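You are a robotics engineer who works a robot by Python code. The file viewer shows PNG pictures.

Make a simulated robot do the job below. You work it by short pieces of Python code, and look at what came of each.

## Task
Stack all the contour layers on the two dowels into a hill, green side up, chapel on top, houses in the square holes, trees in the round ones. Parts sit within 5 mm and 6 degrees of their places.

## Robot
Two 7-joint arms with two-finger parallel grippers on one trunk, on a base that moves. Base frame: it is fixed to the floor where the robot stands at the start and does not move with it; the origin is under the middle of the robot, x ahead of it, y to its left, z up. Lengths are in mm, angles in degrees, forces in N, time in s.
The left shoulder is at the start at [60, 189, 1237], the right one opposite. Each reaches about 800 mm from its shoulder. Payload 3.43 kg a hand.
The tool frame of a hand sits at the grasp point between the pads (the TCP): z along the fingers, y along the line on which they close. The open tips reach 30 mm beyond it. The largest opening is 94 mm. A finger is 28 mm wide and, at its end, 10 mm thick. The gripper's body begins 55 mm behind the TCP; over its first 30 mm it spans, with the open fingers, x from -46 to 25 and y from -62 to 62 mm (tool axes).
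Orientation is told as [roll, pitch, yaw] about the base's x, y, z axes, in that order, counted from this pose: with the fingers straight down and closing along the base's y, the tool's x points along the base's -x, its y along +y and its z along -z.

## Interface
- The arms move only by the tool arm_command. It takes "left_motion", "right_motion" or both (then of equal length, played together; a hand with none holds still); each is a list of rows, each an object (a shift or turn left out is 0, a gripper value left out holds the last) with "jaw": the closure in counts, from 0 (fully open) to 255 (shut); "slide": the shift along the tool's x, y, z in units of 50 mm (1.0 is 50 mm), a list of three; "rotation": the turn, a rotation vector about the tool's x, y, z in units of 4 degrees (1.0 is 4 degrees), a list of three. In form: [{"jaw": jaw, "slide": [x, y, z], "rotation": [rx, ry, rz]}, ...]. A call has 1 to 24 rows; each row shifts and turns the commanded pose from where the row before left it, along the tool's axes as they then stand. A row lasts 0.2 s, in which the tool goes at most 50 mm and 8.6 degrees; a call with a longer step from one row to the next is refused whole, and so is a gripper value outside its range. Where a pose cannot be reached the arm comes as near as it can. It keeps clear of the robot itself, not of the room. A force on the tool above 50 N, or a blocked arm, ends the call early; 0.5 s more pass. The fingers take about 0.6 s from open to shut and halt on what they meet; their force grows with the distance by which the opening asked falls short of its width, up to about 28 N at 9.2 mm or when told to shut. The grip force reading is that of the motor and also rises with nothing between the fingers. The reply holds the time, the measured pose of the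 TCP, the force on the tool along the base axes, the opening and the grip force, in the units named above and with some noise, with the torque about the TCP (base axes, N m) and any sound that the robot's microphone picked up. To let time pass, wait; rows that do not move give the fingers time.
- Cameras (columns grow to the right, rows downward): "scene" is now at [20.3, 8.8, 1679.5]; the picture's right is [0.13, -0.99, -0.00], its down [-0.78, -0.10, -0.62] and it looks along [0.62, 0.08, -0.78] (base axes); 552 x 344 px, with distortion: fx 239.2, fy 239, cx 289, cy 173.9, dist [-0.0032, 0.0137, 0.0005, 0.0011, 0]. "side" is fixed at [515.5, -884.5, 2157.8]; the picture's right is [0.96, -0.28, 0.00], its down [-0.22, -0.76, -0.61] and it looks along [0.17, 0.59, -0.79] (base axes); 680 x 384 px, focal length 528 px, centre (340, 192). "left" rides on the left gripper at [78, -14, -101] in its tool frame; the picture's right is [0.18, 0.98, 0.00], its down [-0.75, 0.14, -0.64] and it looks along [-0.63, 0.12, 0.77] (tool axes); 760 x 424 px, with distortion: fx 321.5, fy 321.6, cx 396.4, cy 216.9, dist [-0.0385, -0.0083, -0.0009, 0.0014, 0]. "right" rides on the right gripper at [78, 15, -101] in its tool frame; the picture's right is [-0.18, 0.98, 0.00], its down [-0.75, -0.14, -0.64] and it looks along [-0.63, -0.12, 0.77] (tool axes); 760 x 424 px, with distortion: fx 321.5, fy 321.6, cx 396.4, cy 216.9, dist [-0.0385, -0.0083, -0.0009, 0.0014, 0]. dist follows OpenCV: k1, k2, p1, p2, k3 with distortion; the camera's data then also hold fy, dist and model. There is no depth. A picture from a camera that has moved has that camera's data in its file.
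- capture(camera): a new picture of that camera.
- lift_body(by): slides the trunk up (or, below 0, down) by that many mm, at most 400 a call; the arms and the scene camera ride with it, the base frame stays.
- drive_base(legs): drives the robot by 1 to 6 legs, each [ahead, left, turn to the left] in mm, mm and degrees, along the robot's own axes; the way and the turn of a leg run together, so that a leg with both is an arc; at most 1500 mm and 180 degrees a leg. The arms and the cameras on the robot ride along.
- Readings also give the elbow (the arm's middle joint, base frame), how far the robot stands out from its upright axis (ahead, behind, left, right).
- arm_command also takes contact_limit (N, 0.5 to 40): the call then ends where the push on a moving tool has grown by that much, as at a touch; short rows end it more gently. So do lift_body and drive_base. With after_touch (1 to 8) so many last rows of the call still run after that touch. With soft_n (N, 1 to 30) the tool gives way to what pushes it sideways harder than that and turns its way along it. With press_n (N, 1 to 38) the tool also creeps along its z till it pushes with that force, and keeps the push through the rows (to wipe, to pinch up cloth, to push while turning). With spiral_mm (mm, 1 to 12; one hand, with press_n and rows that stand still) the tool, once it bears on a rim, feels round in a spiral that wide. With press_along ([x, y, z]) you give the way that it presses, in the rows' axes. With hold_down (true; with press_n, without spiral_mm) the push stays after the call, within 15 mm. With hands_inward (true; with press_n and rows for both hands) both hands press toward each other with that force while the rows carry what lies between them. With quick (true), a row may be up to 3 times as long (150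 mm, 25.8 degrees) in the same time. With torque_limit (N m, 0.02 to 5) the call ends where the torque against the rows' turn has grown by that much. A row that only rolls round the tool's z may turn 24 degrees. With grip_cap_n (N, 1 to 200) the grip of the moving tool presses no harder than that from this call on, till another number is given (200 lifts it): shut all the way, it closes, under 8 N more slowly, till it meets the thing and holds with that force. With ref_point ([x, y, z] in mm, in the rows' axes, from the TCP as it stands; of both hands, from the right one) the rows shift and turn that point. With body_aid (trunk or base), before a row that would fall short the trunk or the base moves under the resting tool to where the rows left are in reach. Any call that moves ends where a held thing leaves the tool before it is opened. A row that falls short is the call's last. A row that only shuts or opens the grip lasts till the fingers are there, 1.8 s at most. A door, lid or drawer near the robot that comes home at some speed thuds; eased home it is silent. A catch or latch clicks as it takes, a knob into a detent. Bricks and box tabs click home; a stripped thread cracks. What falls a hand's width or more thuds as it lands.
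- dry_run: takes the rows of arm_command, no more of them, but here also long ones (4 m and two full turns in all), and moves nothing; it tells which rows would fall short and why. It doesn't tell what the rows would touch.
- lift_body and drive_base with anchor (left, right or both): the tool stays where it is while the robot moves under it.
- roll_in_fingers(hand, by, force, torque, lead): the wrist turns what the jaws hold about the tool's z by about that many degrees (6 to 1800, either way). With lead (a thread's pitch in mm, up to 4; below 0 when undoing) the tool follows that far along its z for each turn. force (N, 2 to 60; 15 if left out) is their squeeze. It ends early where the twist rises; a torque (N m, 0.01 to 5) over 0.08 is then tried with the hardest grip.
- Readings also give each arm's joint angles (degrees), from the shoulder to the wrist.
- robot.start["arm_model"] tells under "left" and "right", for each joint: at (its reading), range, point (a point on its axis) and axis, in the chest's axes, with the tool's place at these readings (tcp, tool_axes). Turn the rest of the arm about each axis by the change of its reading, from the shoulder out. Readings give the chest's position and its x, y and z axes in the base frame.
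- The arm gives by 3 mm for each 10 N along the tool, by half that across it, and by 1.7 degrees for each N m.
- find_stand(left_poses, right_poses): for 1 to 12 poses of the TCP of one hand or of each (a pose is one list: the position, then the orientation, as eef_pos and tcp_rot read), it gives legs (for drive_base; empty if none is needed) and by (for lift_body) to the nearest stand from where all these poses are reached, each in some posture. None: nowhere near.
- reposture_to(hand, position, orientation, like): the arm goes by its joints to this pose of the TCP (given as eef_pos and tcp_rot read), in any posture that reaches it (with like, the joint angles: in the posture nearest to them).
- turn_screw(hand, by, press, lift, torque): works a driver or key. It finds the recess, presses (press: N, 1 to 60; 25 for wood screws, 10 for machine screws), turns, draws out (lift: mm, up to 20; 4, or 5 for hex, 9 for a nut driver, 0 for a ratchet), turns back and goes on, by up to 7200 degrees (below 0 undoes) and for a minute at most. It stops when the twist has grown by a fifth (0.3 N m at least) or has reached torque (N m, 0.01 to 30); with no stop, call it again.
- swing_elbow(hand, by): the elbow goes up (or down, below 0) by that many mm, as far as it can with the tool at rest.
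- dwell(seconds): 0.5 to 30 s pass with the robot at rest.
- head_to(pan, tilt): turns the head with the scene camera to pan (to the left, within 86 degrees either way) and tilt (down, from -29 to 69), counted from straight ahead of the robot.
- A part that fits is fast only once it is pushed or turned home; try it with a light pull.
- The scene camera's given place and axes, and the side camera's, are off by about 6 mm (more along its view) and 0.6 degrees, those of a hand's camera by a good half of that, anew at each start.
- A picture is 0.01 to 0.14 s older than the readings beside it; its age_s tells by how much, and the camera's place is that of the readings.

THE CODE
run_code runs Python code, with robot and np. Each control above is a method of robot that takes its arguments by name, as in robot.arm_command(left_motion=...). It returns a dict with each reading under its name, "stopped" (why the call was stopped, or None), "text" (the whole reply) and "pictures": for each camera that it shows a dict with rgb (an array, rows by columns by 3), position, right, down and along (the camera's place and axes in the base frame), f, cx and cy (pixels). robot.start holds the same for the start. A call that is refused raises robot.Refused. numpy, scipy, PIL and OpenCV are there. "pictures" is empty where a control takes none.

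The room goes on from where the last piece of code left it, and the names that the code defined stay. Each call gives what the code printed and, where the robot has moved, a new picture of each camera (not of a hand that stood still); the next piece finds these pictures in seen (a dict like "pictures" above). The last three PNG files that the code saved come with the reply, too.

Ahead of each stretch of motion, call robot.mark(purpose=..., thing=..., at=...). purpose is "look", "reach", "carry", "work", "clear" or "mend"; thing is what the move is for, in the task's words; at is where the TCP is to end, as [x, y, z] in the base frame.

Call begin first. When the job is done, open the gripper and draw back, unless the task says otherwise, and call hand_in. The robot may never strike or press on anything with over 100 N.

Request:
begin()

```text
The code runs in /workdir/runs/start0.
time: 0.0
left_eef_pos: [403.3, 93.8, 1185.7]
left_tcp_rot: [0.1, 0.2, 0.1]
left_force: [0.1, -0.9, 0.4]
left_wrist_torque: [0.04, -0.03, 0.0]
left_grip_width: 94.1
left_finger_force: 0.1
left_joint angles: [-15.3, 14.7, 2.8, 111.1, 0.0, 51.4, 15.3]
left_elbow: [176.3, 158.0, 1532.3]
right_eef_pos: [304.3, -452.2, 1107.9]
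right_tcp_rot: [0.1, 0.1, 0.0]
right_force: [0.6, 0.1, -0.4]
right_wrist_torque: [0.0, 0.0, -0.02]
right_grip_width: 94.2
right_finger_force: 0.1
right_joint angles: [47.4, 20.9, 8.5, 113.0, 0.0, 37.6, -47.4]
right_elbow: [172.5, -310.7, 1505.0]
trunk travel left (down, up): [-809.0, 181.0]
robot x, y, heading: [-1.0, 1.0, 0.1]
stands out: [452.0, 230.0, 268.0, 515.0]
chest position: [1.3, -1.3, 1236.5]
chest axes: [[1.0, 0.0, -0.0011], [0.0, 1.0, 0.001], [0.0011, -0.001, 1.0]]
head pan, tilt: [7.6, 51.5]
at 0 s; pictures: scene, right, left, side
```

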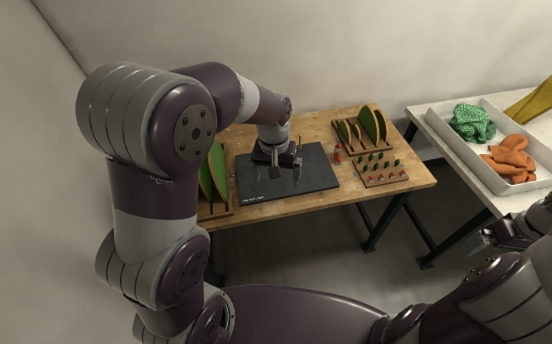

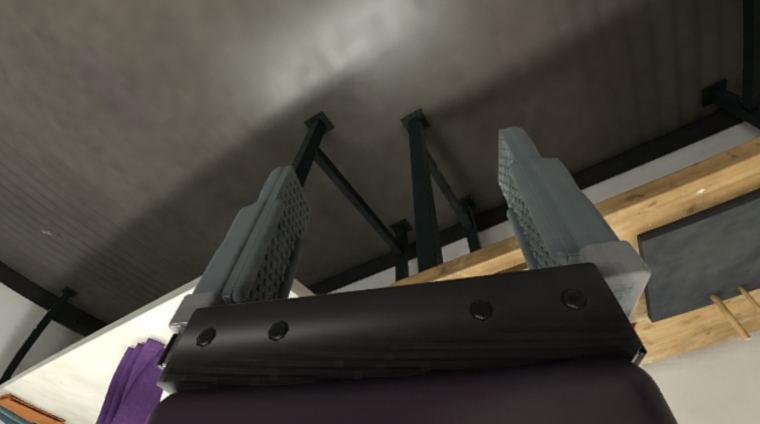

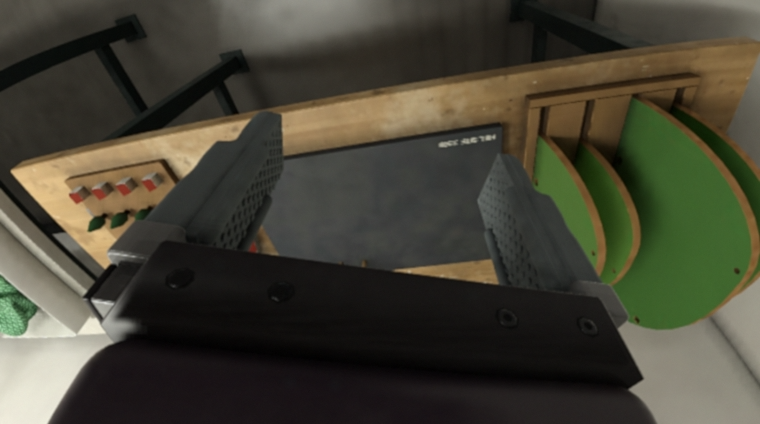

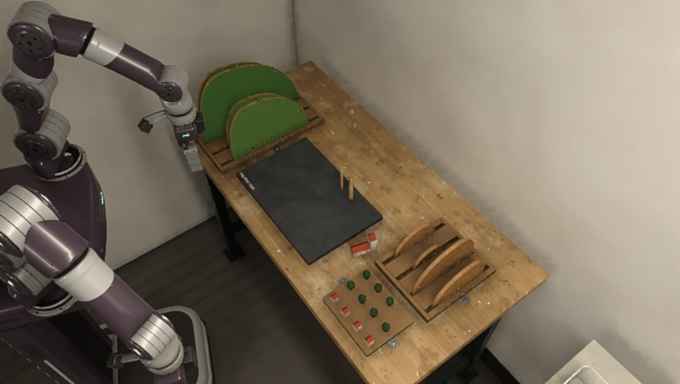

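```python
import numpy as np, cv2, os
from PIL import Image
print(robot.start.keys())
for k,v in robot.start['pictures'].items():
    print(k,{a:(b if a!='rgb' else b.shape) for a,b in v.items()})
print(robot.start['arm_model'])
def up(img,box=None,s=3,name='a.png'):
    im=Image.fromarray(img)
    if box: im=im.crop(box)
    im=im.resize((int(im.width*s),int(im.height*s)),Image.BICUBIC)
    im.save(name); return im
P=robot.start['pictures']
up(P['side']['rgb'],(180,40,560,384),4,'side.png')
up(P['scene']['rgb'],(180,90,450,240),6,'scene.png')
up(P['left']['rgb'],None,2,'left.png')
```

```text
dict_keys(['stopped', 'text', 'time', 'left_eef_pos', 'left_tcp_rot', 'left_force', 'left_wrist_torque', 'left_grip_width', 'left_finger_force', 'left_joint angles', 'left_elbow', 'right_eef_pos', 'right_tcp_rot', 'right_force', 'right_wrist_torque', 'right_grip_width', 'right_finger_force', 'right_joint angles', 'right_elbow', 'trunk travel left (down, up)', 'robot x, y, heading', 'stands out', 'chest position', 'chest axes', 'head pan, tilt', 'pictures', 'arm_model'])
scene {'position': array([  20.3,    8.8, 1679.5]), 'right': array([ 0.1316, -0.9913, -0.0011]), 'down': array([-0.7767, -0.1024, -0.6215]), 'along': array([ 0.6159,  0.0827, -0.7834]), 'f': 239.2, 'cx': 289.0, 'cy': 173.9, 'fy': 239.0, 'dist': array([-0.0032,  0.0137,  0.0005,  0.0011,  0.    ]), 'model': 'radial', 'age_s': 0.056, 'rgb': (344, 552, 3)}
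right {'position': array([ 225.6, -437.7, 1207.6]), 'right': array([1.857e-01, 9.826e-01, 3.000e-04]), 'down': array([ 0.7554, -0.1428,  0.6394]), 'along': array([ 0.6284, -0.1185, -0.7688]), 'f': 321.5, 'cx': 396.4, 'cy': 216.9, 'fy': 321.6, 'dist': array([-0.0385, -0.0083, -0.0009,  0.0014,  0.    ]), 'model': 'radial', 'age_s': 0.037, 'rgb': (424, 760, 3)}
left {'position': array([ 326.9,   81.6, 1284.7]), 'right': array([-0.1849,  0.9828,  0.0017]), 'down': array([0.7547, 0.1408, 0.6408]), 'along': array([ 0.6295,  0.1197, -0.7676]), 'f': 321.5, 'cx': 396.4, 'cy': 216.9, 'fy': 321.6, 'dist': array([-0.0385, -0.0083, -0.0009,  0.0014,  0.    ]), 'model': 'radial', 'age_s': 0.035, 'rgb': (424, 760, 3)}
side {'position': array([ 515.5, -884.5, 2157.8]), 'right': array([ 0.9614, -0.2753,  0.    ]), 'down': array([-0.2172, -0.7586, -0.6142]), 'along': array([ 0.1691,  0.5905, -0.7891]), 'f': 527.5, 'cx': 340.0, 'cy': 192.0, 'age_s': 0.1, 'rgb': (384, 680, 3)}
{'left': {'at': [-15.29, 14.73, 2.79, 111.11, -0.01, 51.38, 15.29], 'range': [[-129.0, 129.0], [-18.0, 155.0], [-26.0, 95.0], [2.0, 147.0], [-164.0, 164.0], [-115.0, 55.0], [-172.0, 172.0]], 'point': [[58.8, 189.9, -99.7], [58.6, 190.0, 0.3], [97.4, 179.6, 153.9], [175.3, 158.4, 294.9], [261.4, 134.8, 268.1], [400.1, 96.8, 153.5], [400.2, 96.8, 83.5]], 'axis': [[-0.0011, 0.001, 1.0], [0.2636, 0.9646, -0.0007], [0.2636, 0.9646, -0.0007], [0.2636, 0.9646, -0.0007], [-0.7543, 0.2066, 0.6232], [0.2637, 0.9646, -0.0006], [-0.001, 0.0009, 1.0]], 'slides': [False, False, False, False, False, False, False], 'tcp': [400.3, 96.6, -51.5], 'tool_axes': [[-1.0, 0.0, -0.001], [0.0, 1.0, -0.0009], [0.001, -0.0009, -1.0]]}, 'right': {'at': [47.37, 20.92, 8.45, 113.03, -0.01, 37.59, -47.37], 'range': [[-129.0, 129.0], [-18.0, 155.0],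 [-26.0, 95.0], [2.0, 147.0], [-164.0, 164.0], [-115.0, 55.0], [-172.0, 172.0]], 'point': [[58.8, -187.7, -99.3], [58.6, -187.6, 0.7], [96.9, -229.2, 149.0], [170.0, -308.6, 270.5], [224.4, -367.7, 223.2], [300.5, -450.4, 77.7], [300.6, -450.5, 7.7]], 'axis': [[0.0011, -0.001, -1.0], [0.7357, 0.6773, 0.0001], [0.7357, 0.6773, 0.0001], [0.7357, 0.6773, 0.0001], [0.4141, -0.4496, -0.7915], [0.7356, 0.6774, 0.0001], [0.0011, -0.0011, -1.0]], 'slides': [False, False, False, False, False, False, False], 'tcp': [300.8, -450.6, -127.3], 'tool_axes': [[-1.0, -0.0001, -0.0011], [-0.0001, 1.0, -0.0011], [0.0011, -0.0011, -1.0]]}}
at 0 s; pictures: side.png, scene.png, left.png
```

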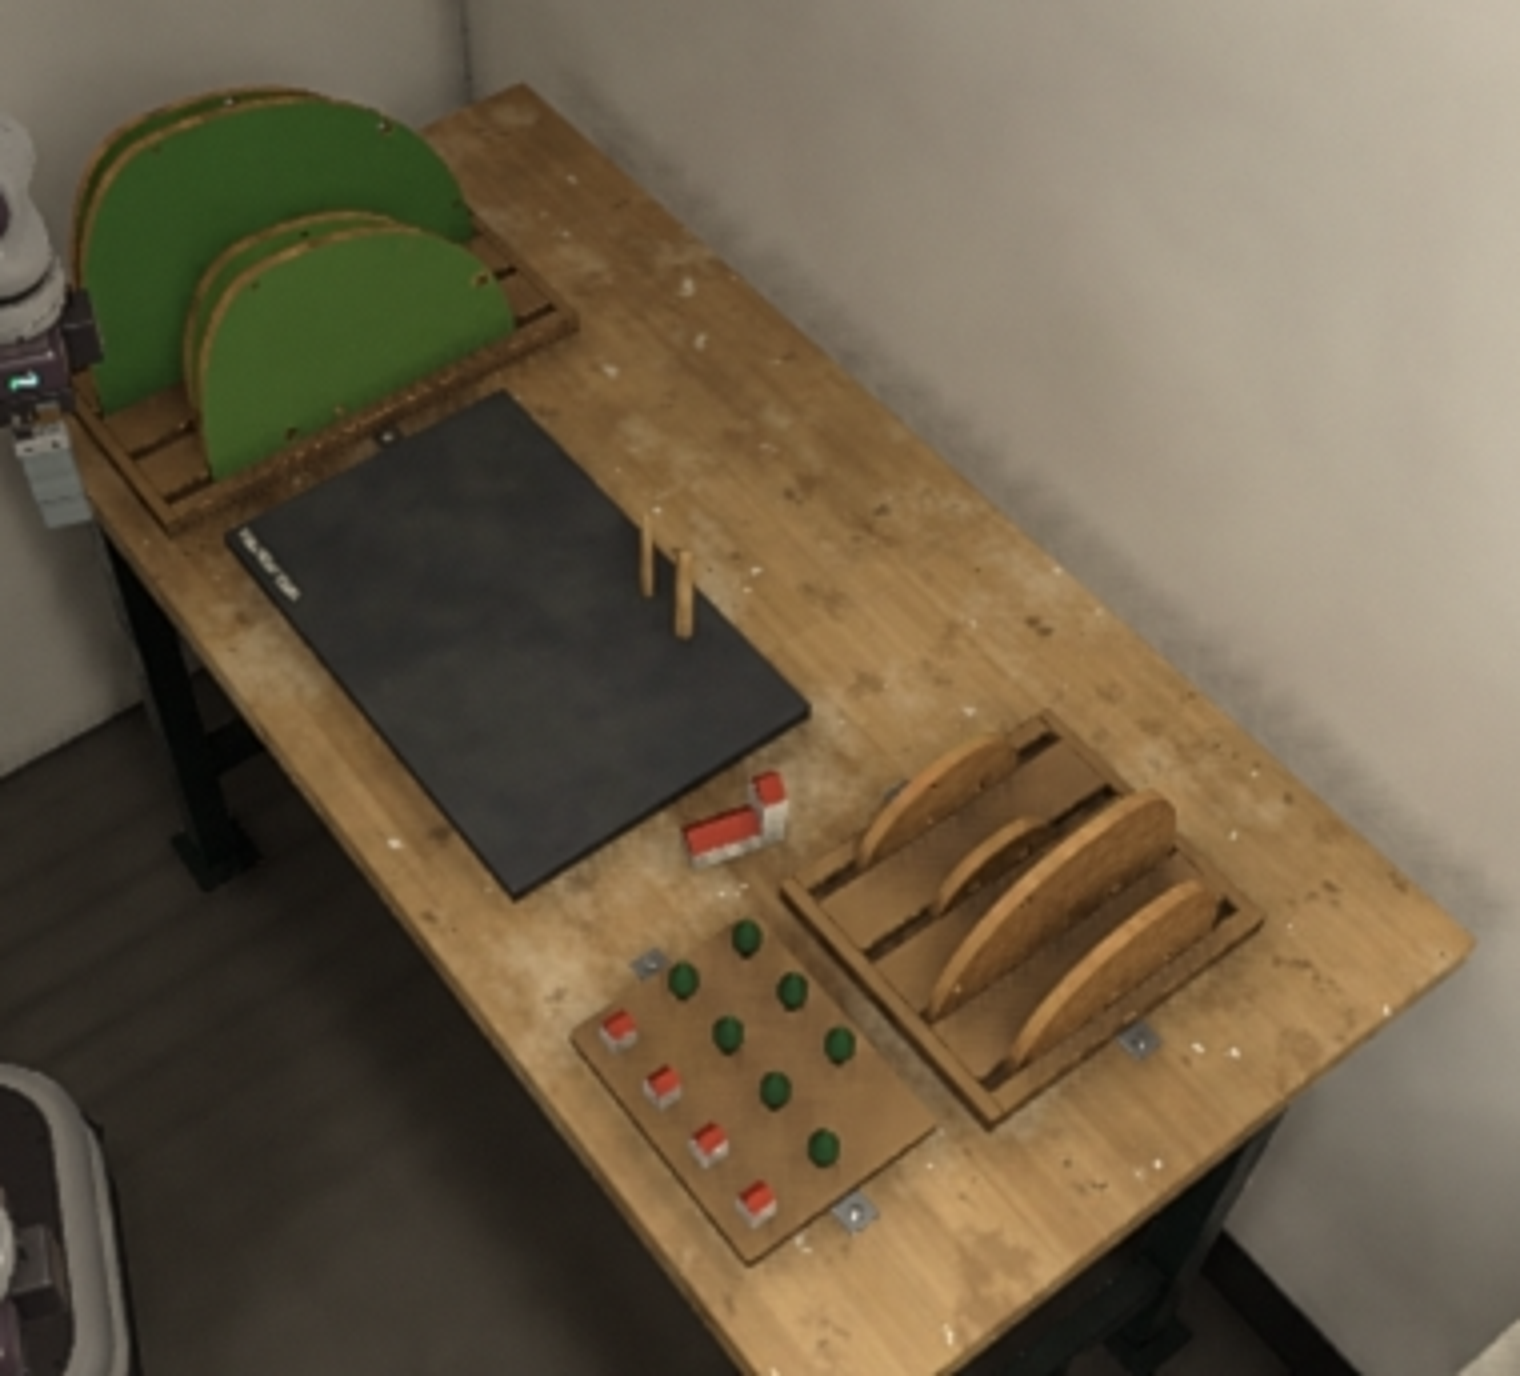

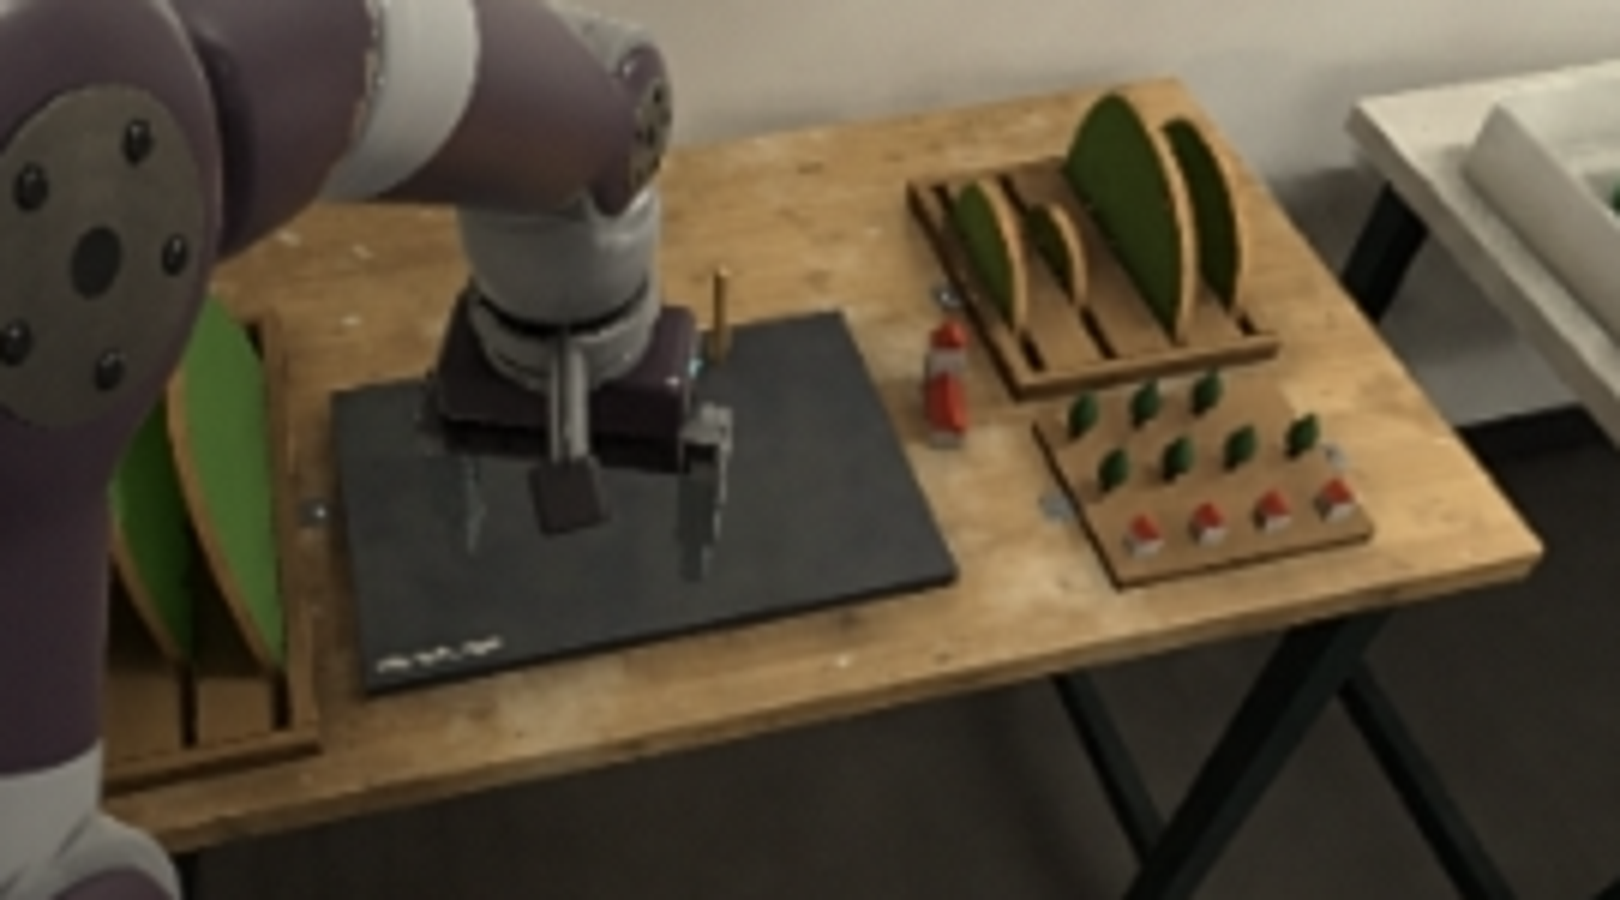

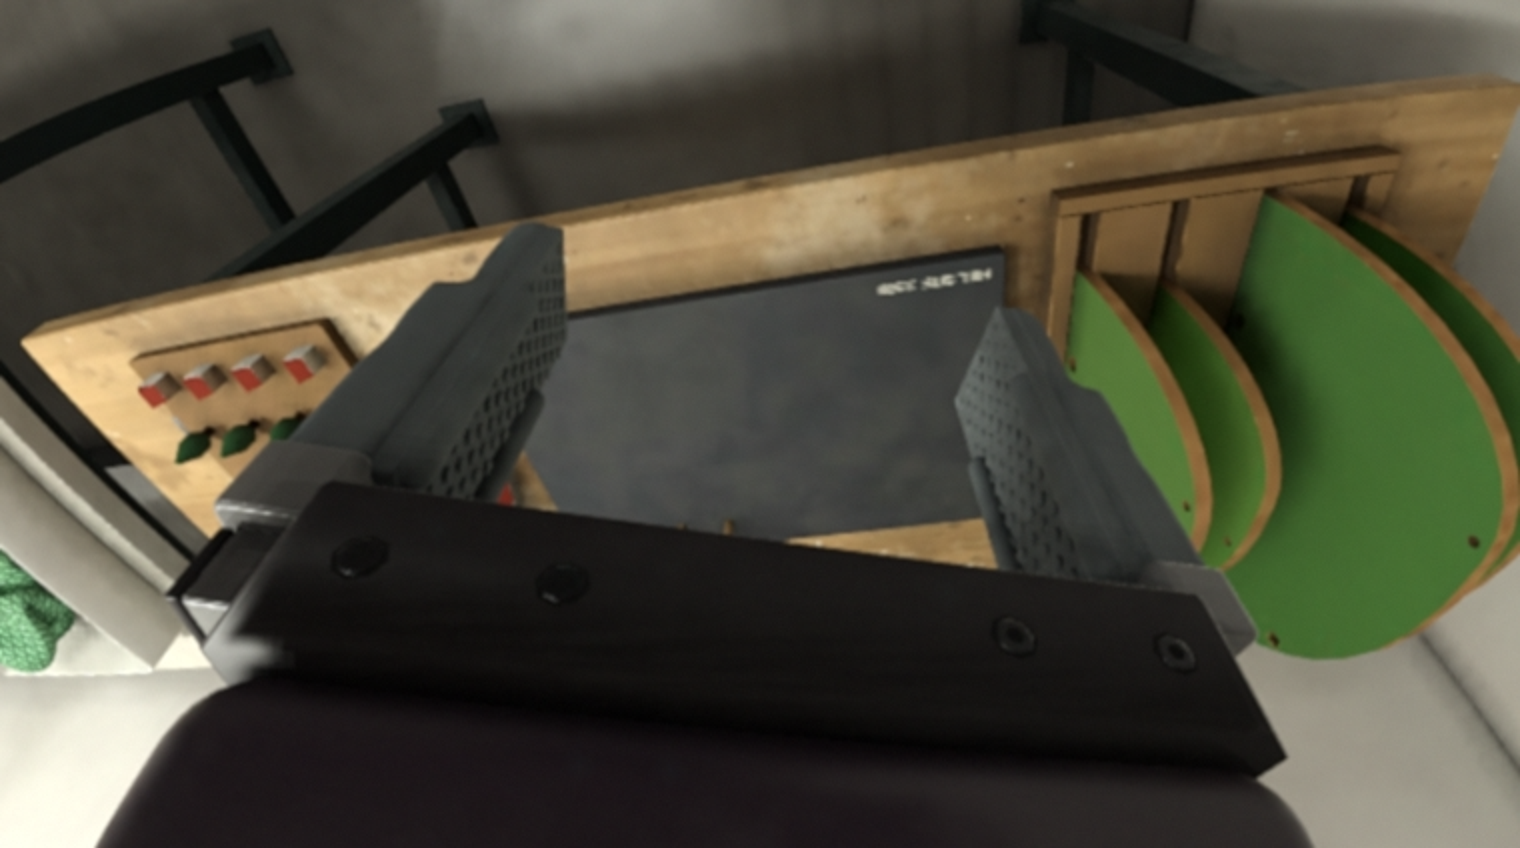

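```python
from scipy.spatial.transform import Rotation as Rot
from scipy.optimize import least_squares
import pickle, time
def camK(c):
    K=np.array([[c['f'],0,c['cx']],[0,c.get('fy',c['f']),c['cy']],[0,0,1.]])
    d=np.array(c.get('dist',np.zeros(5)),float)
    R=np.array([c['right'],c['down'],c['along']],float)
    U,_,Vt=np.linalg.svd(R); R=U@Vt
    return K,d,R,np.array(c['position'],float)
def proj(c,X):
    K,d,R,p=camK(c); X=np.atleast_2d(np.array(X,float))
    Y=(X-p)@R.T
    x=Y[:,0]/Y[:,2]; y=Y[:,1]/Y[:,2]; r2=x*x+y*y
    k=1+d[0]*r2+d[1]*r2**2+d[4]*r2**3
    xd=x*k+2*d[2]*x*y+d[3]*(r2+2*x*x); yd=y*k+d[2]*(r2+2*y*y)+2*d[3]*x*y
    return np.stack([K[0,0]*xd+K[0,2],K[1,1]*yd+K[1,2]],1)
def ray(c,uv):
    K,d,R,p=camK(c); uv=np.atleast_2d(np.array(uv,float))
    n=cv2.undistortPointsIter(uv.reshape(-1,1,2),K,d,None,None,(cv2.TERM_CRITERIA_COUNT|cv2.TERM_CRITERIA_EPS,50,1e-9)).reshape(-1,2)
    v=np.c_[n,np.ones(len(n))]@R
    return p,v/np.linalg.norm(v,axis=1,keepdims=True)
def onplane(c,uv,p0,n=(0,0,1)):
    if np.isscalar(p0): p0=(0,0,p0)
    p,v=ray(c,uv); n=np.array(n,float)
    t=((np.array(p0,float)-p)@n)/(v@n)
    return p+v*t[:,None]
def tri(obs):
    A=np.zeros((3,3));b=np.zeros(3);L=[]
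    for c,uv in obs:
        p,v=ray(c,uv);v=v[0];M=np.eye(3)-np.outer(v,v);A+=M;b+=M@p;L.append((p,M))
    X=np.linalg.solve(A,b)
    return X,[round(float(np.linalg.norm(M@(X-p))),1) for p,M in L]
def cap(name,n=6):
    ims=[];ps=[]
    for i in range(n):
        r=robot.capture(camera=name); c=r['pictures'][name]; ims.append(c['rgb'].astype(np.float32)); ps.append([c['position'],c['right'],c['down'],c['along']])
    c=dict(c); c['rgb']=np.clip(np.mean(ims,0)+.5,0,255).astype(np.uint8); m=np.mean(ps,0)
    c['position'],c['right'],c['down'],c['along']=m
    c['spread']=np.std(np.array(ps)[:,0],0)
    return c
def zoom(c,box,s,name,gamma=1.0,pts=None,step=10,lines=None):
    img=c['rgb'] if isinstance(c,dict) else c
    x0,y0,x1,y1=[int(v) for v in box]
    M=np.array([[s,0,-x0*s+(s-1)/2],[0,s,-y0*s+(s-1)/2]],float)
    o=cv2.warpAffine(img,M,(int((x1-x0)*s),int((y1-y0)*s)),flags=cv2.INTER_CUBIC)
    if gamma!=1: o=(255*(o/255.)**gamma).astype(np.uint8)
    o=np.ascontiguousarray(o)
    T=lambda p:(int(round(p[0]*s+M[0,2])),int(round(p[1]*s+M[1,2])))
    if step:
        for x in range((x0//step+1)*step,x1,step):
            u=T((x,0))[0]; cv2.line(o,(u,0),(u,8),(255,255,0),1); cv2.putText(o,str(x),(u-12,20),0,.38,(255,255,0),1)
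        for y in range((y0//step+1)*step,y1,step):
            v=T((0,y))[1]; cv2.line(o,(0,v),(8,v),(255,255,0),1); cv2.putText(o,str(y),(10,v+4),0,.38,(255,255,0),1)
    if pts is not None:
        for p in pts: cv2.drawMarker(o,T(p),(0,255,255),cv2.MARKER_CROSS,7,1)
    if lines is not None:
        for L in lines: cv2.polylines(o,[np.array([T(p) for p in L],np.int32)],False,(255,0,255),1,cv2.LINE_AA)
    if name: Image.fromarray(o).save(name)
    return o
C0={k:cap(k,8) for k in ['side','scene','left','right']}
for k in C0: print(k,C0[k]['position'],C0[k]['spread'])
print(robot.capture(camera='side')['text'])
zoom(C0['side'],(190,50,340,190),9,'a.png',0.75)
zoom(C0['side'],(310,150,510,370),7,'b.png',0.75)
zoom(C0['left'],(490,40,760,340),5,'c.png',0.75,step=20)
```

```text
side [ 515.5 -884.5 2157.8] [0.00000000e+00 0.00000000e+00 4.54747351e-13]
scene [  20.3    8.8 1679.5] [0.00000000e+00 1.77635684e-15 0.00000000e+00]
left [ 326.9   81.6 1284.7] [5.68434189e-14 1.42108547e-14 0.00000000e+00]
right [ 225.6 -437.7 1207.6] [2.84217094e-14 5.68434189e-14 2.27373675e-13]
taken
at 0 s; pictures: a.png, b.png, c.png
```

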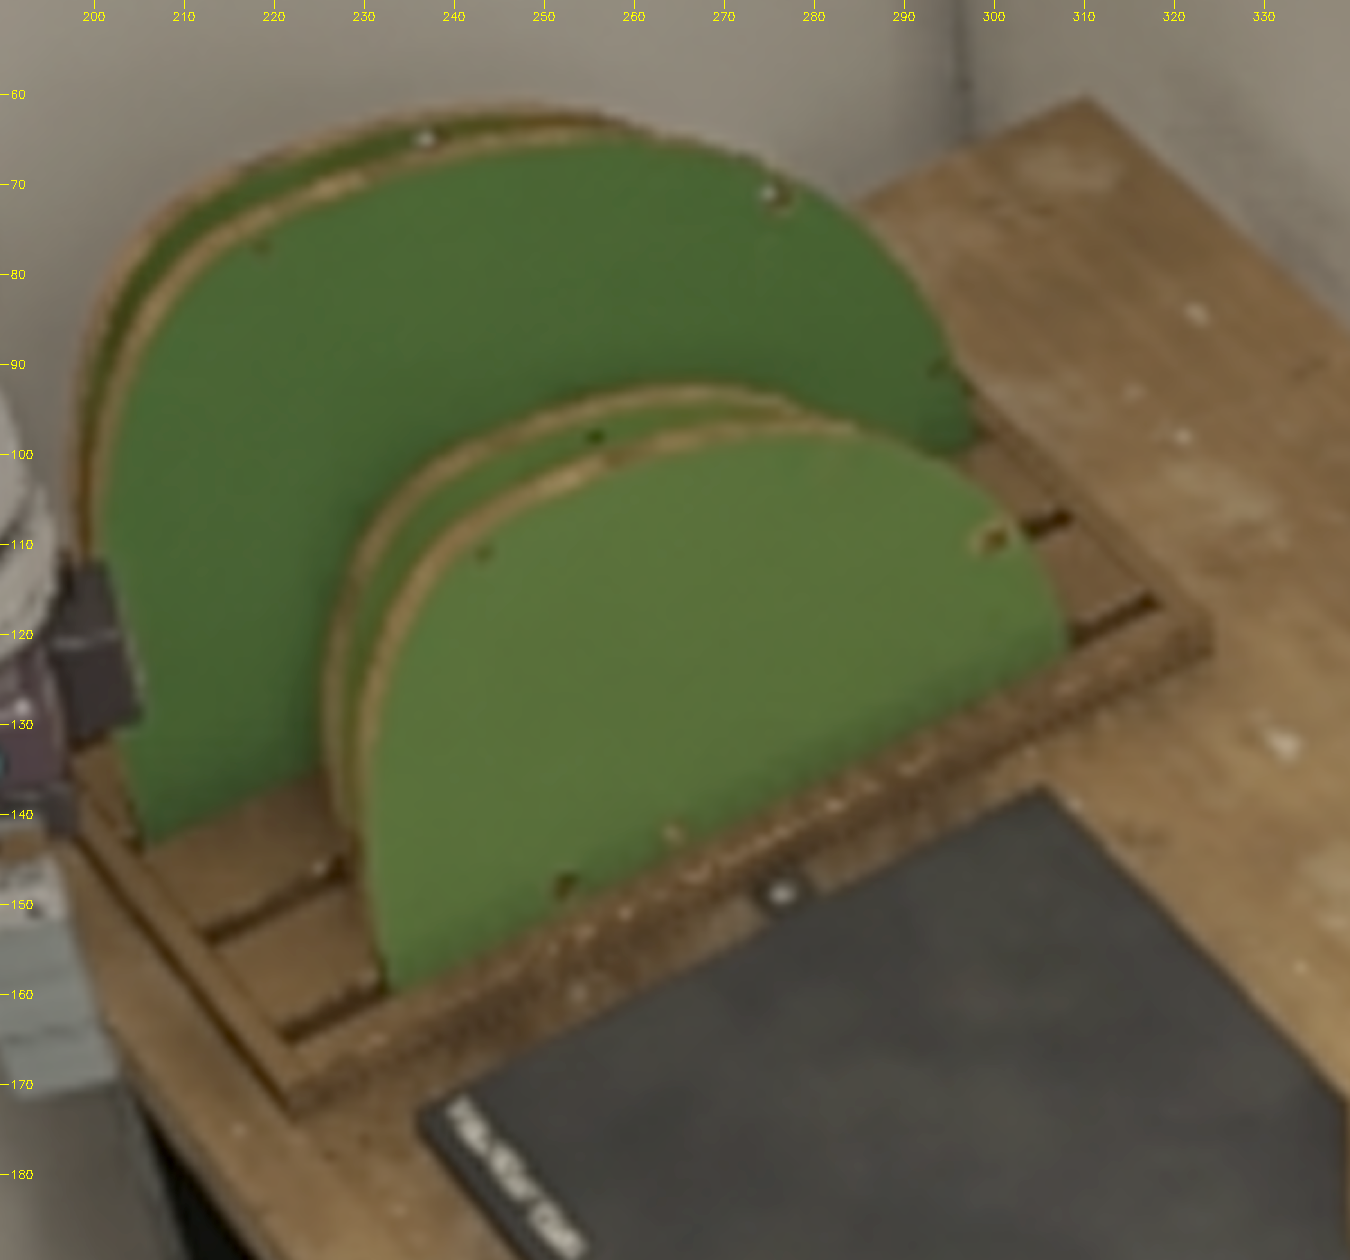

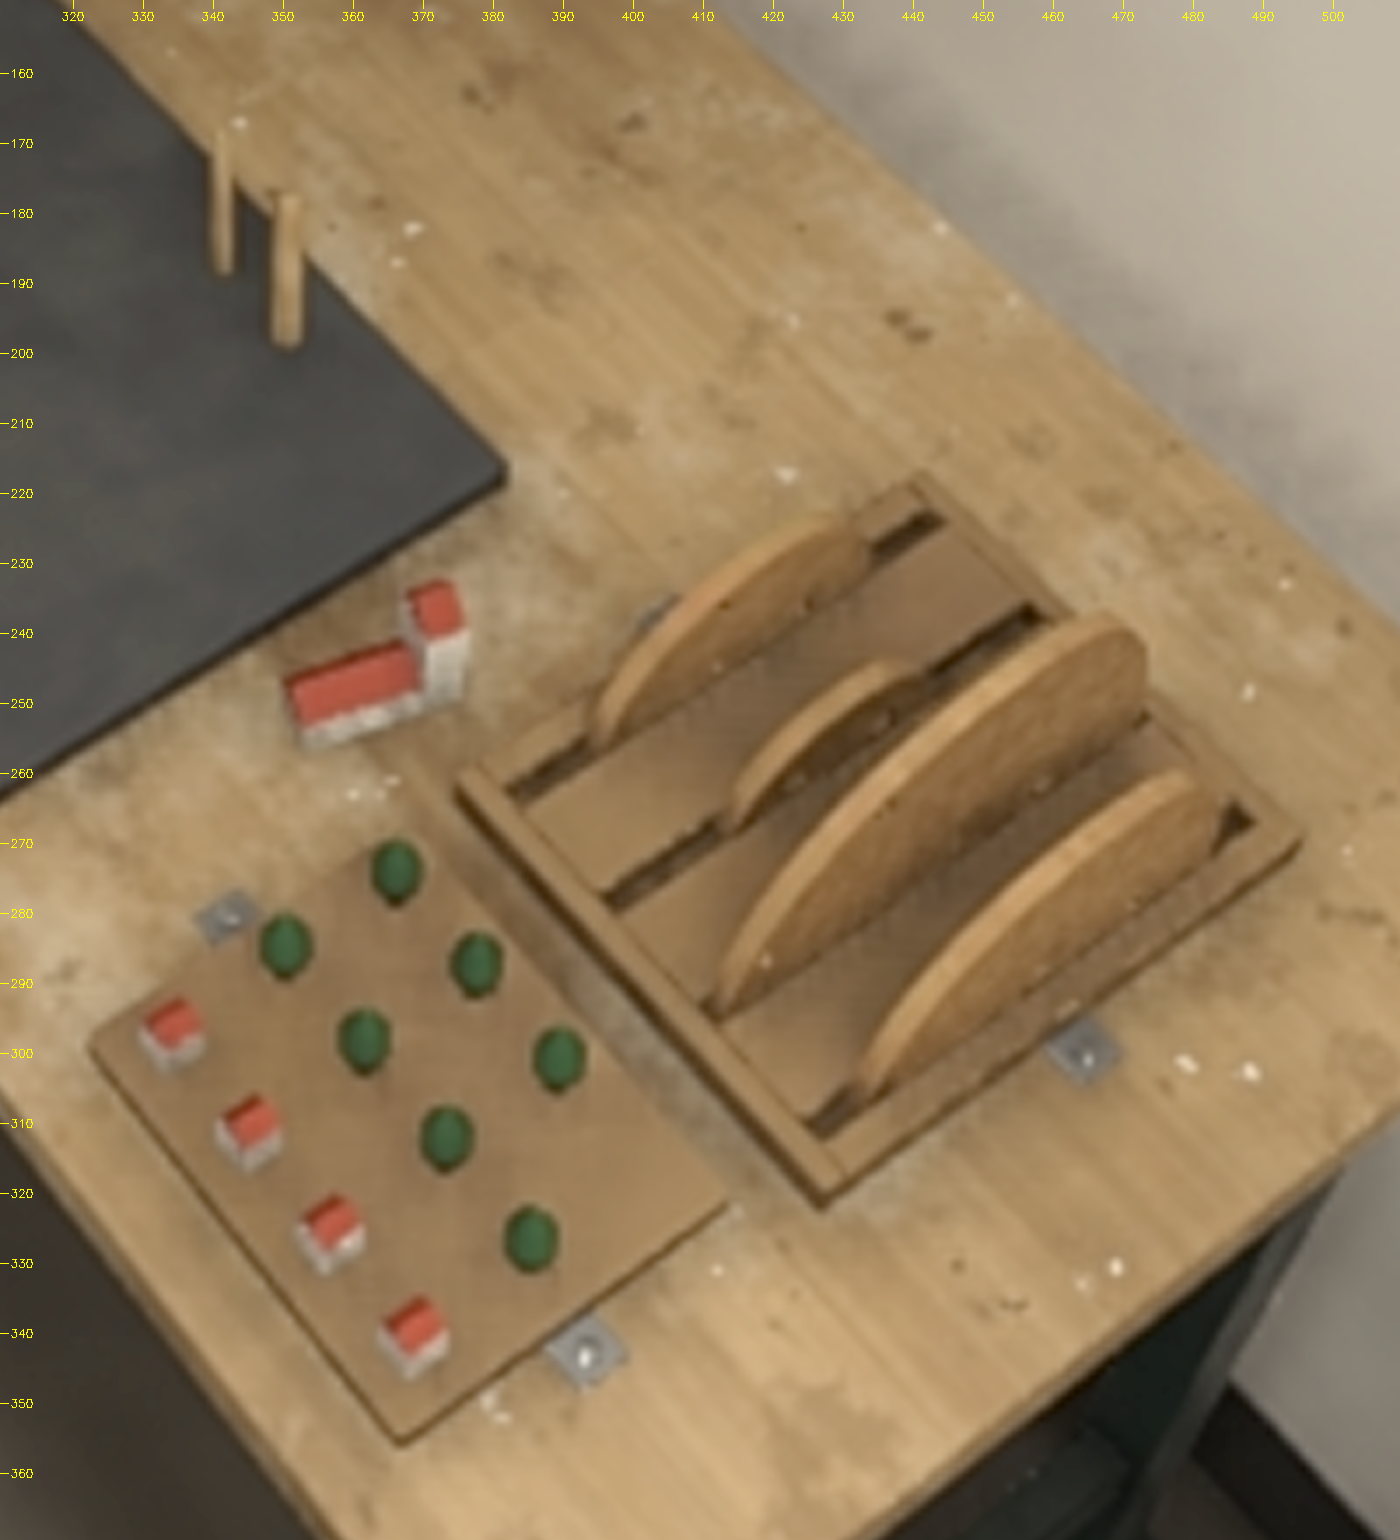

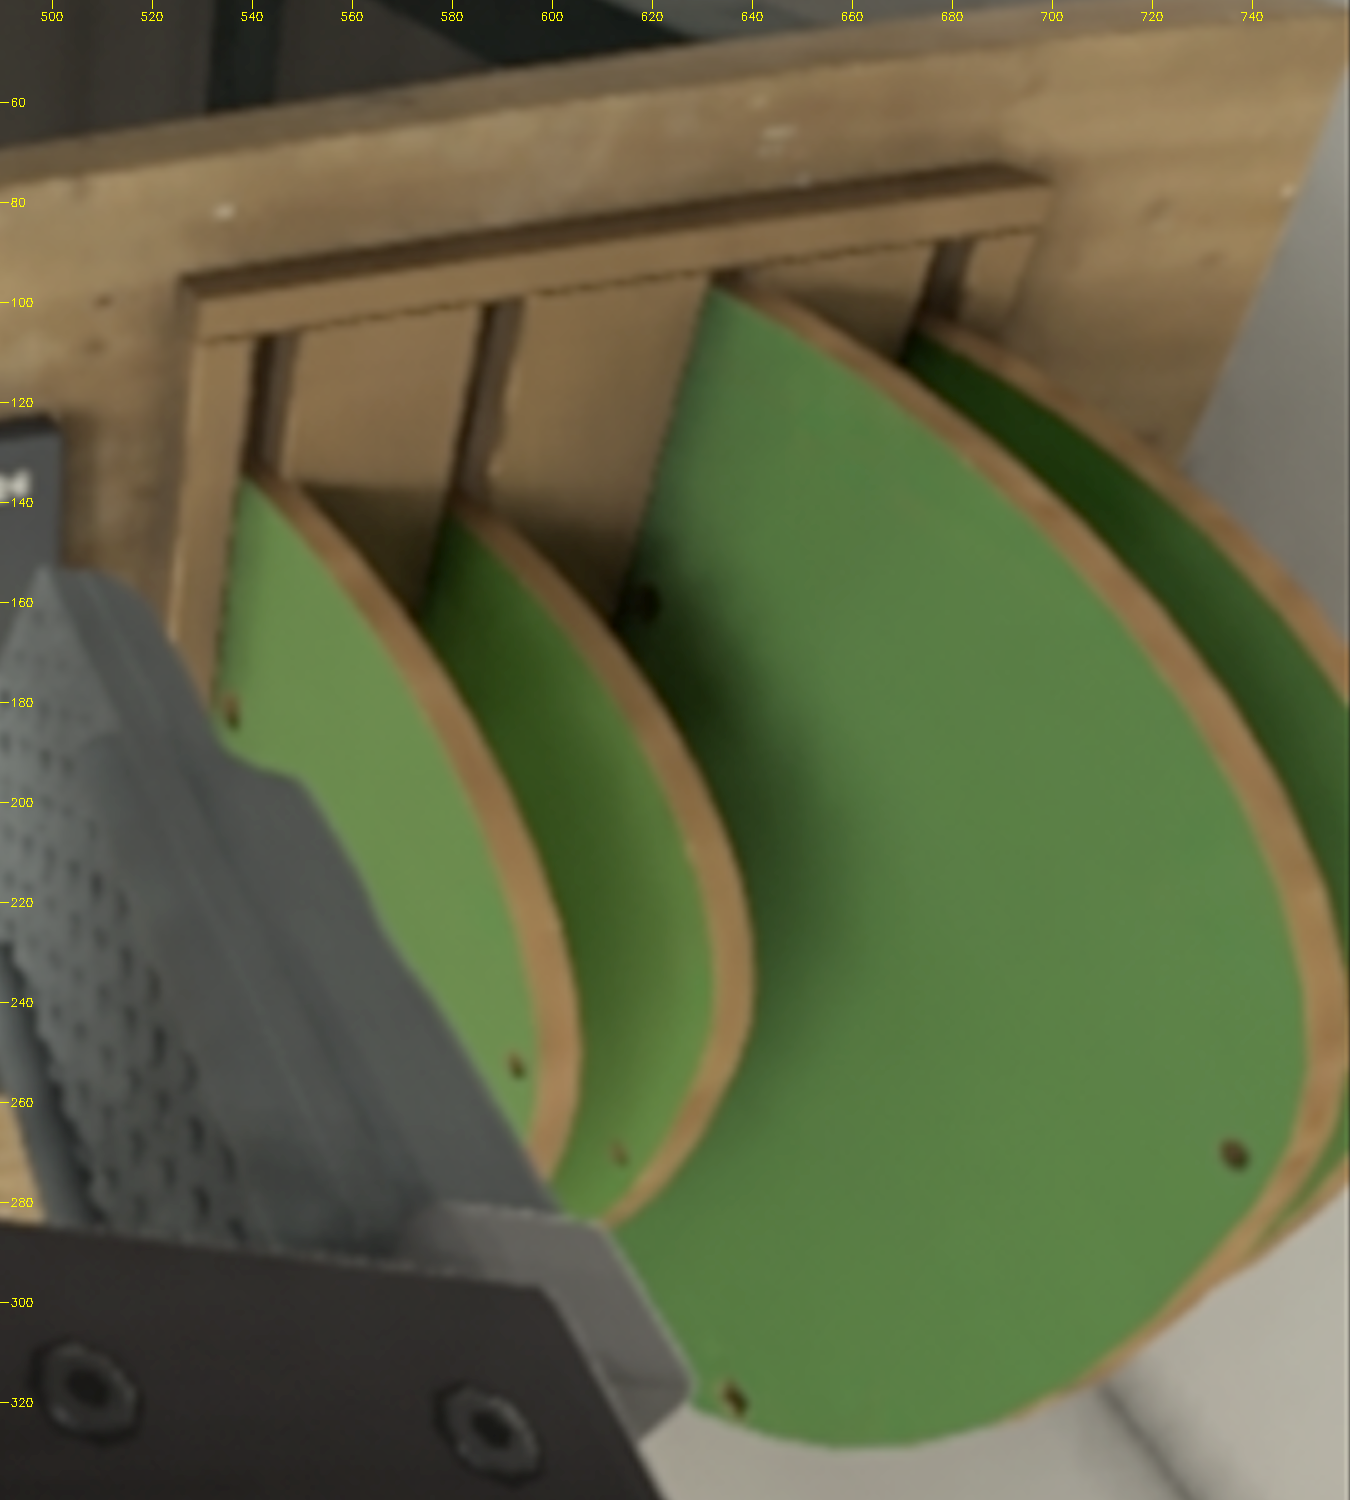

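```python
zoom(C0['scene'],(290,95,445,200),9,'a.png',0.8)
zoom(C0['left'],(0,100,380,290),4,'b.png',0.8,step=20)
zoom(C0['right'],(600,130,760,380),6,'c.png',0.8,step=20)
```

```text
at 0 s; pictures: a.png, b.png, c.png
```

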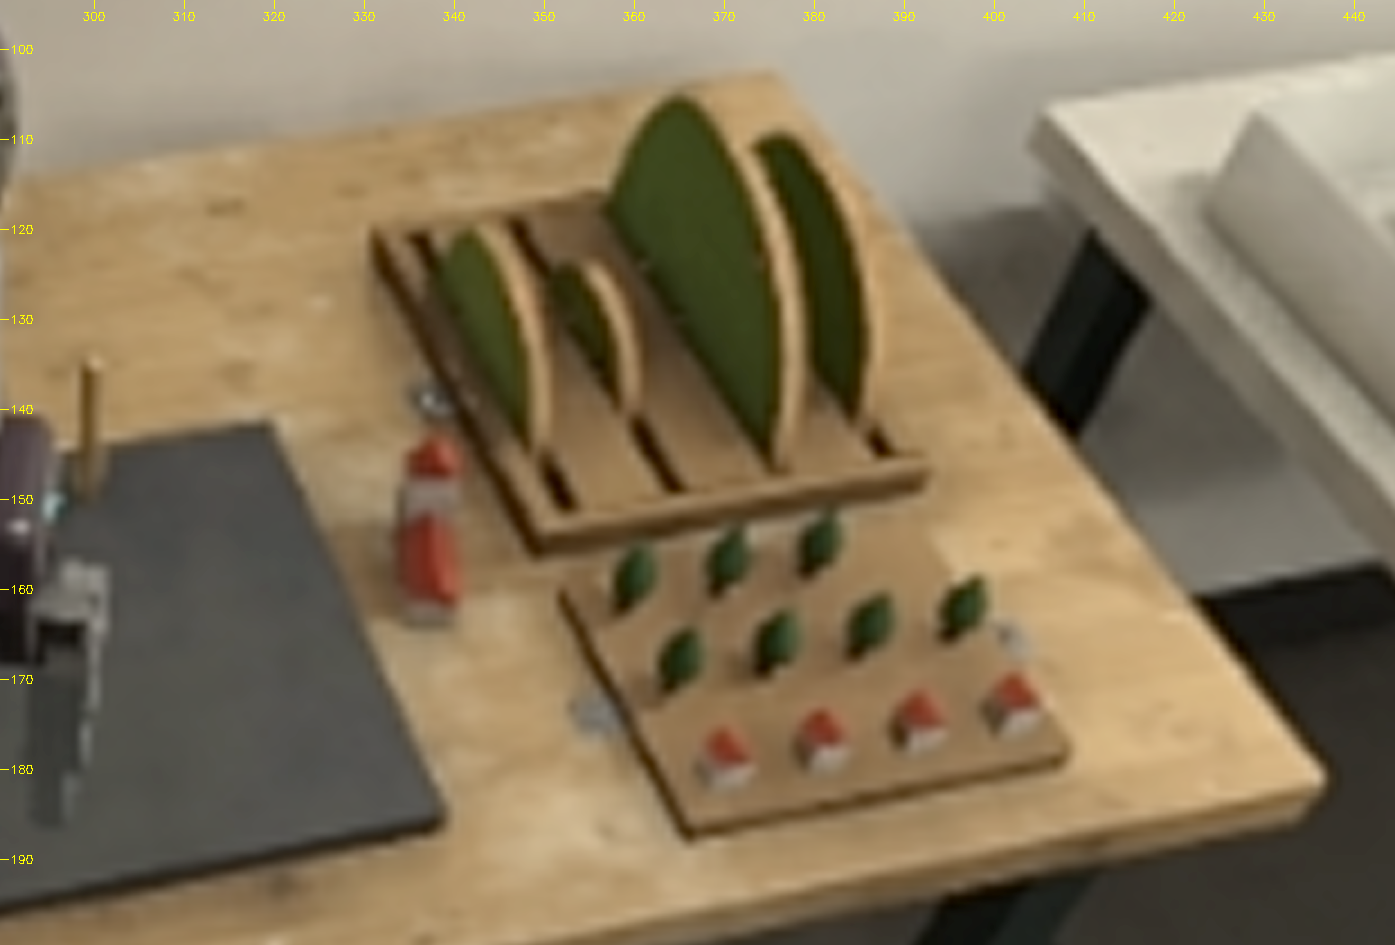

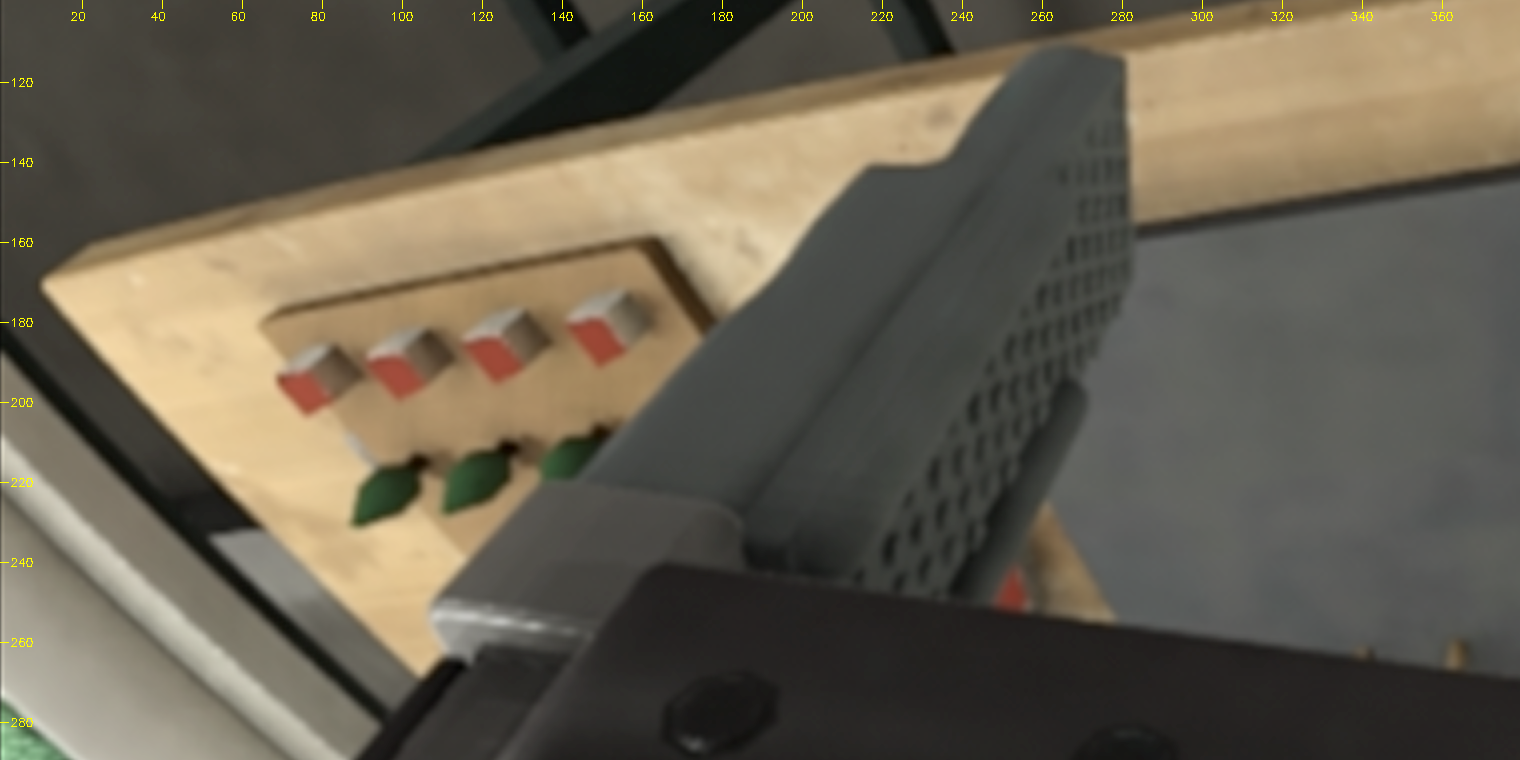

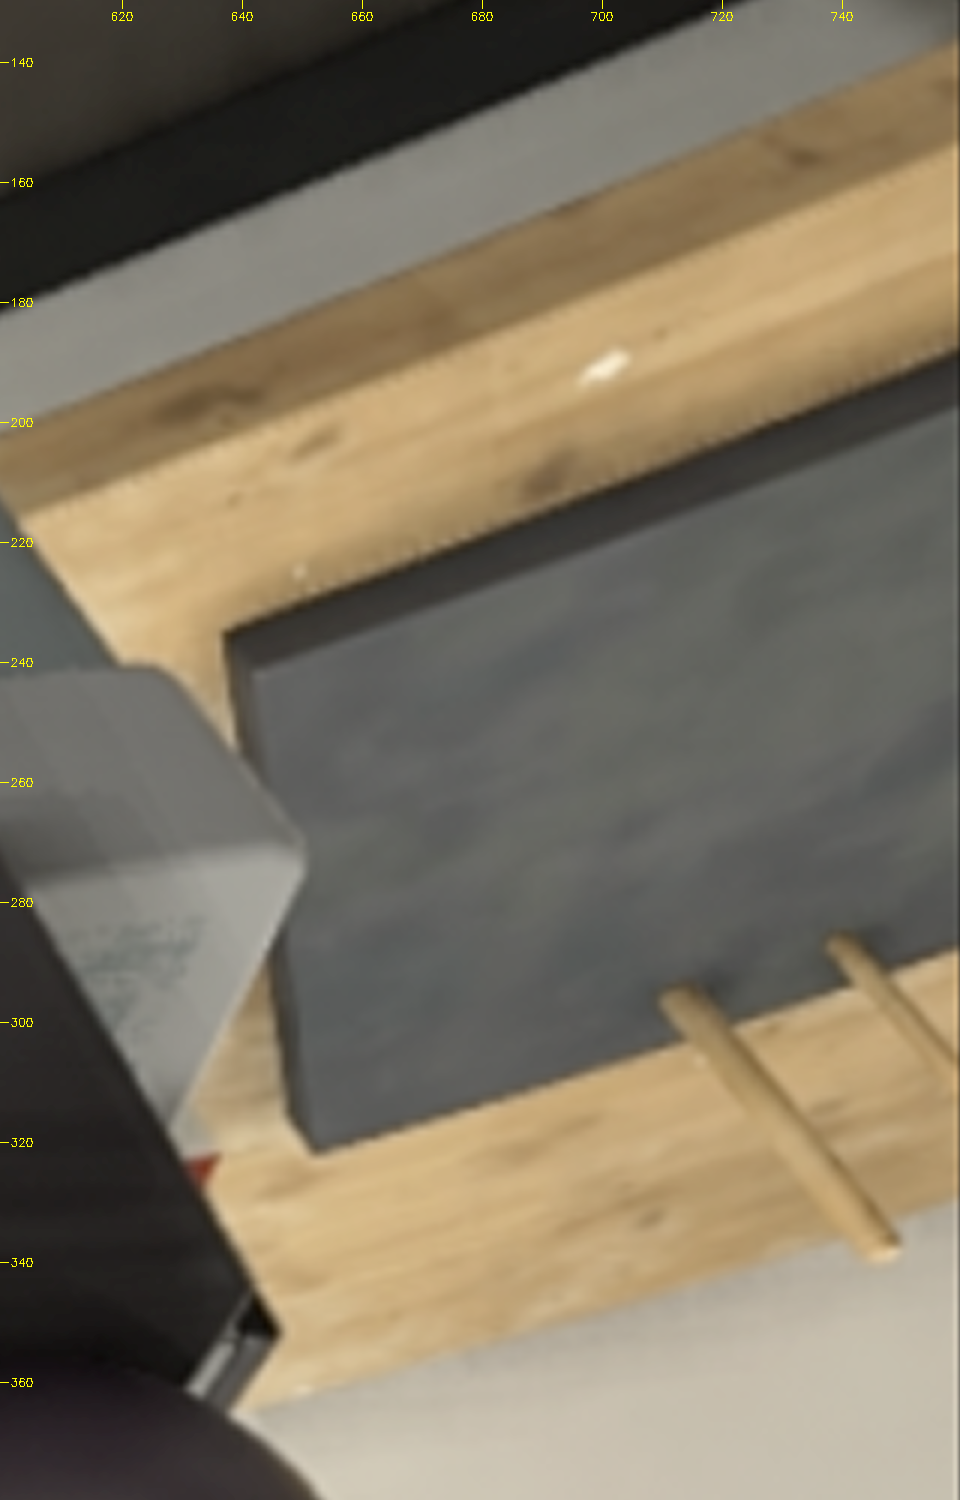

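```python
np.set_printoptions(precision=1,suppress=True,linewidth=160)
S,E,L,Rr=C0['side'],C0['scene'],C0['left'],C0['right']
obs={
'bFR':[(S,(308.2,262.3)),(E,(339,185)),(Rr,(642.5,241.2))],
'bBR':[(S,(382.2,216.3)),(E,(319.5,141.3)),(Rr,(652,322))],
'bFL':[(S,(236,173)),(L,(502,125.5)),(E,(240.5,204))],
'bBL':[(S,(305.5,137)),(E,(235,155))],
'thickbase':[(S,(350.6,198)),(Rr,(713,296)),(E,(299.4,149))],
'thicktop':[(S,(350.8,178)),(Rr,(746.8,338.5)),(E,(299.8,134.8))],
'thinbase':[(S,(341.5,188)),(Rr,(740,287)),(L,(363.5,261.5))],
'tabFR':[(E,(436.8,180.5)),(L,(10,170.8))],
'tabBR':[(E,(375.8,102.5)),(S,(548.5,274))],
'rackL_FR':[(S,(221.5,170)),(L,(529.5,100))],
'h3tree':[(S,(243.3,111)),(L,(593,253))],
'h3thick':[(S,(252.5,147.8)),(L,(536,182))],
'h1tree':[(S,(218.5,77)),(L,(736.5,270.5))],
'h1sq':[(S,(276,71.3)),(L,(636.5,319))],
'h4tree':[(S,(255.7,98)),(L,(613.5,270.5))],
'trayFR':[(S,(367,355)),(E,(408.5,178)),(L,(64.5,180.5))],
'trayFL':[(S,(322,298.5)),(E,(366.3,186.5)),(L,(159.5,161.5))],
'rackR_FL':[(S,(375,260)),(E,(349.5,153))],
'rackR_FR':[(S,(427,320)),(E,(392.8,146.5))],
'rackR_BL':[(S,(441,217)),(E,(331,119.5))],
}
for k,o in obs.items(): print(k,*tri(o))
```

```text
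bFR [ 638.5 -122.8  851.4] [2.4, 0.7, 2.4]
bBR [893.6 -27.4 851.4] [3.7, 1.8, 2.3]
bFL [494.1 270.3 842.2] [1.5, 2.7, 3.6]
bBL [750.4 362.2 847.9] [3.7, 3.7]
thickbase [821.3  64.5 855.5] [5.1, 2.7, 3.7]
thicktop [821.4  66.1 947.6] [2.7, 0.8, 2.3]
thinbase [801.6 106.4 857. ] [3.3, 3.7, 0.5]
tabFR [ 721.1 -545.3  840.2] [5.5, 5.5]
tabBR [1287.5 -339.5  833. ] [0.2, 0.2]
rackL_FR [449.6 294.5 840.6] [1.0, 1.0]
h3tree [ 558.8  366.9 1014.7] [3.5, 3.5]
h3thick [565.4 354.1 854.4] [1.8, 1.8]
h1tree [ 505.3  475.7 1075. ] [4.4, 4.4]
h1sq [ 697.1  542.1 1002.3] [3.8, 3.8]
h4tree [608.6 444.8 988.9] [3.7, 3.7]
trayFR [ 716.8 -426.1  846.7] [1.2, 3.9, 4.7]
trayFL [ 647.8 -241.5  845.3] [1.0, 3.9, 3.8]
rackR_FL [ 824.4 -171.7  858.2] [3.1, 3.1]
rackR_FR [ 899.8 -380.6  854. ] [2.8, 2.8]
rackR_BL [1065.   -80.8  853.4] [3.8, 3.8]
at 0 s; pictures: none, as the robot has not moved
```

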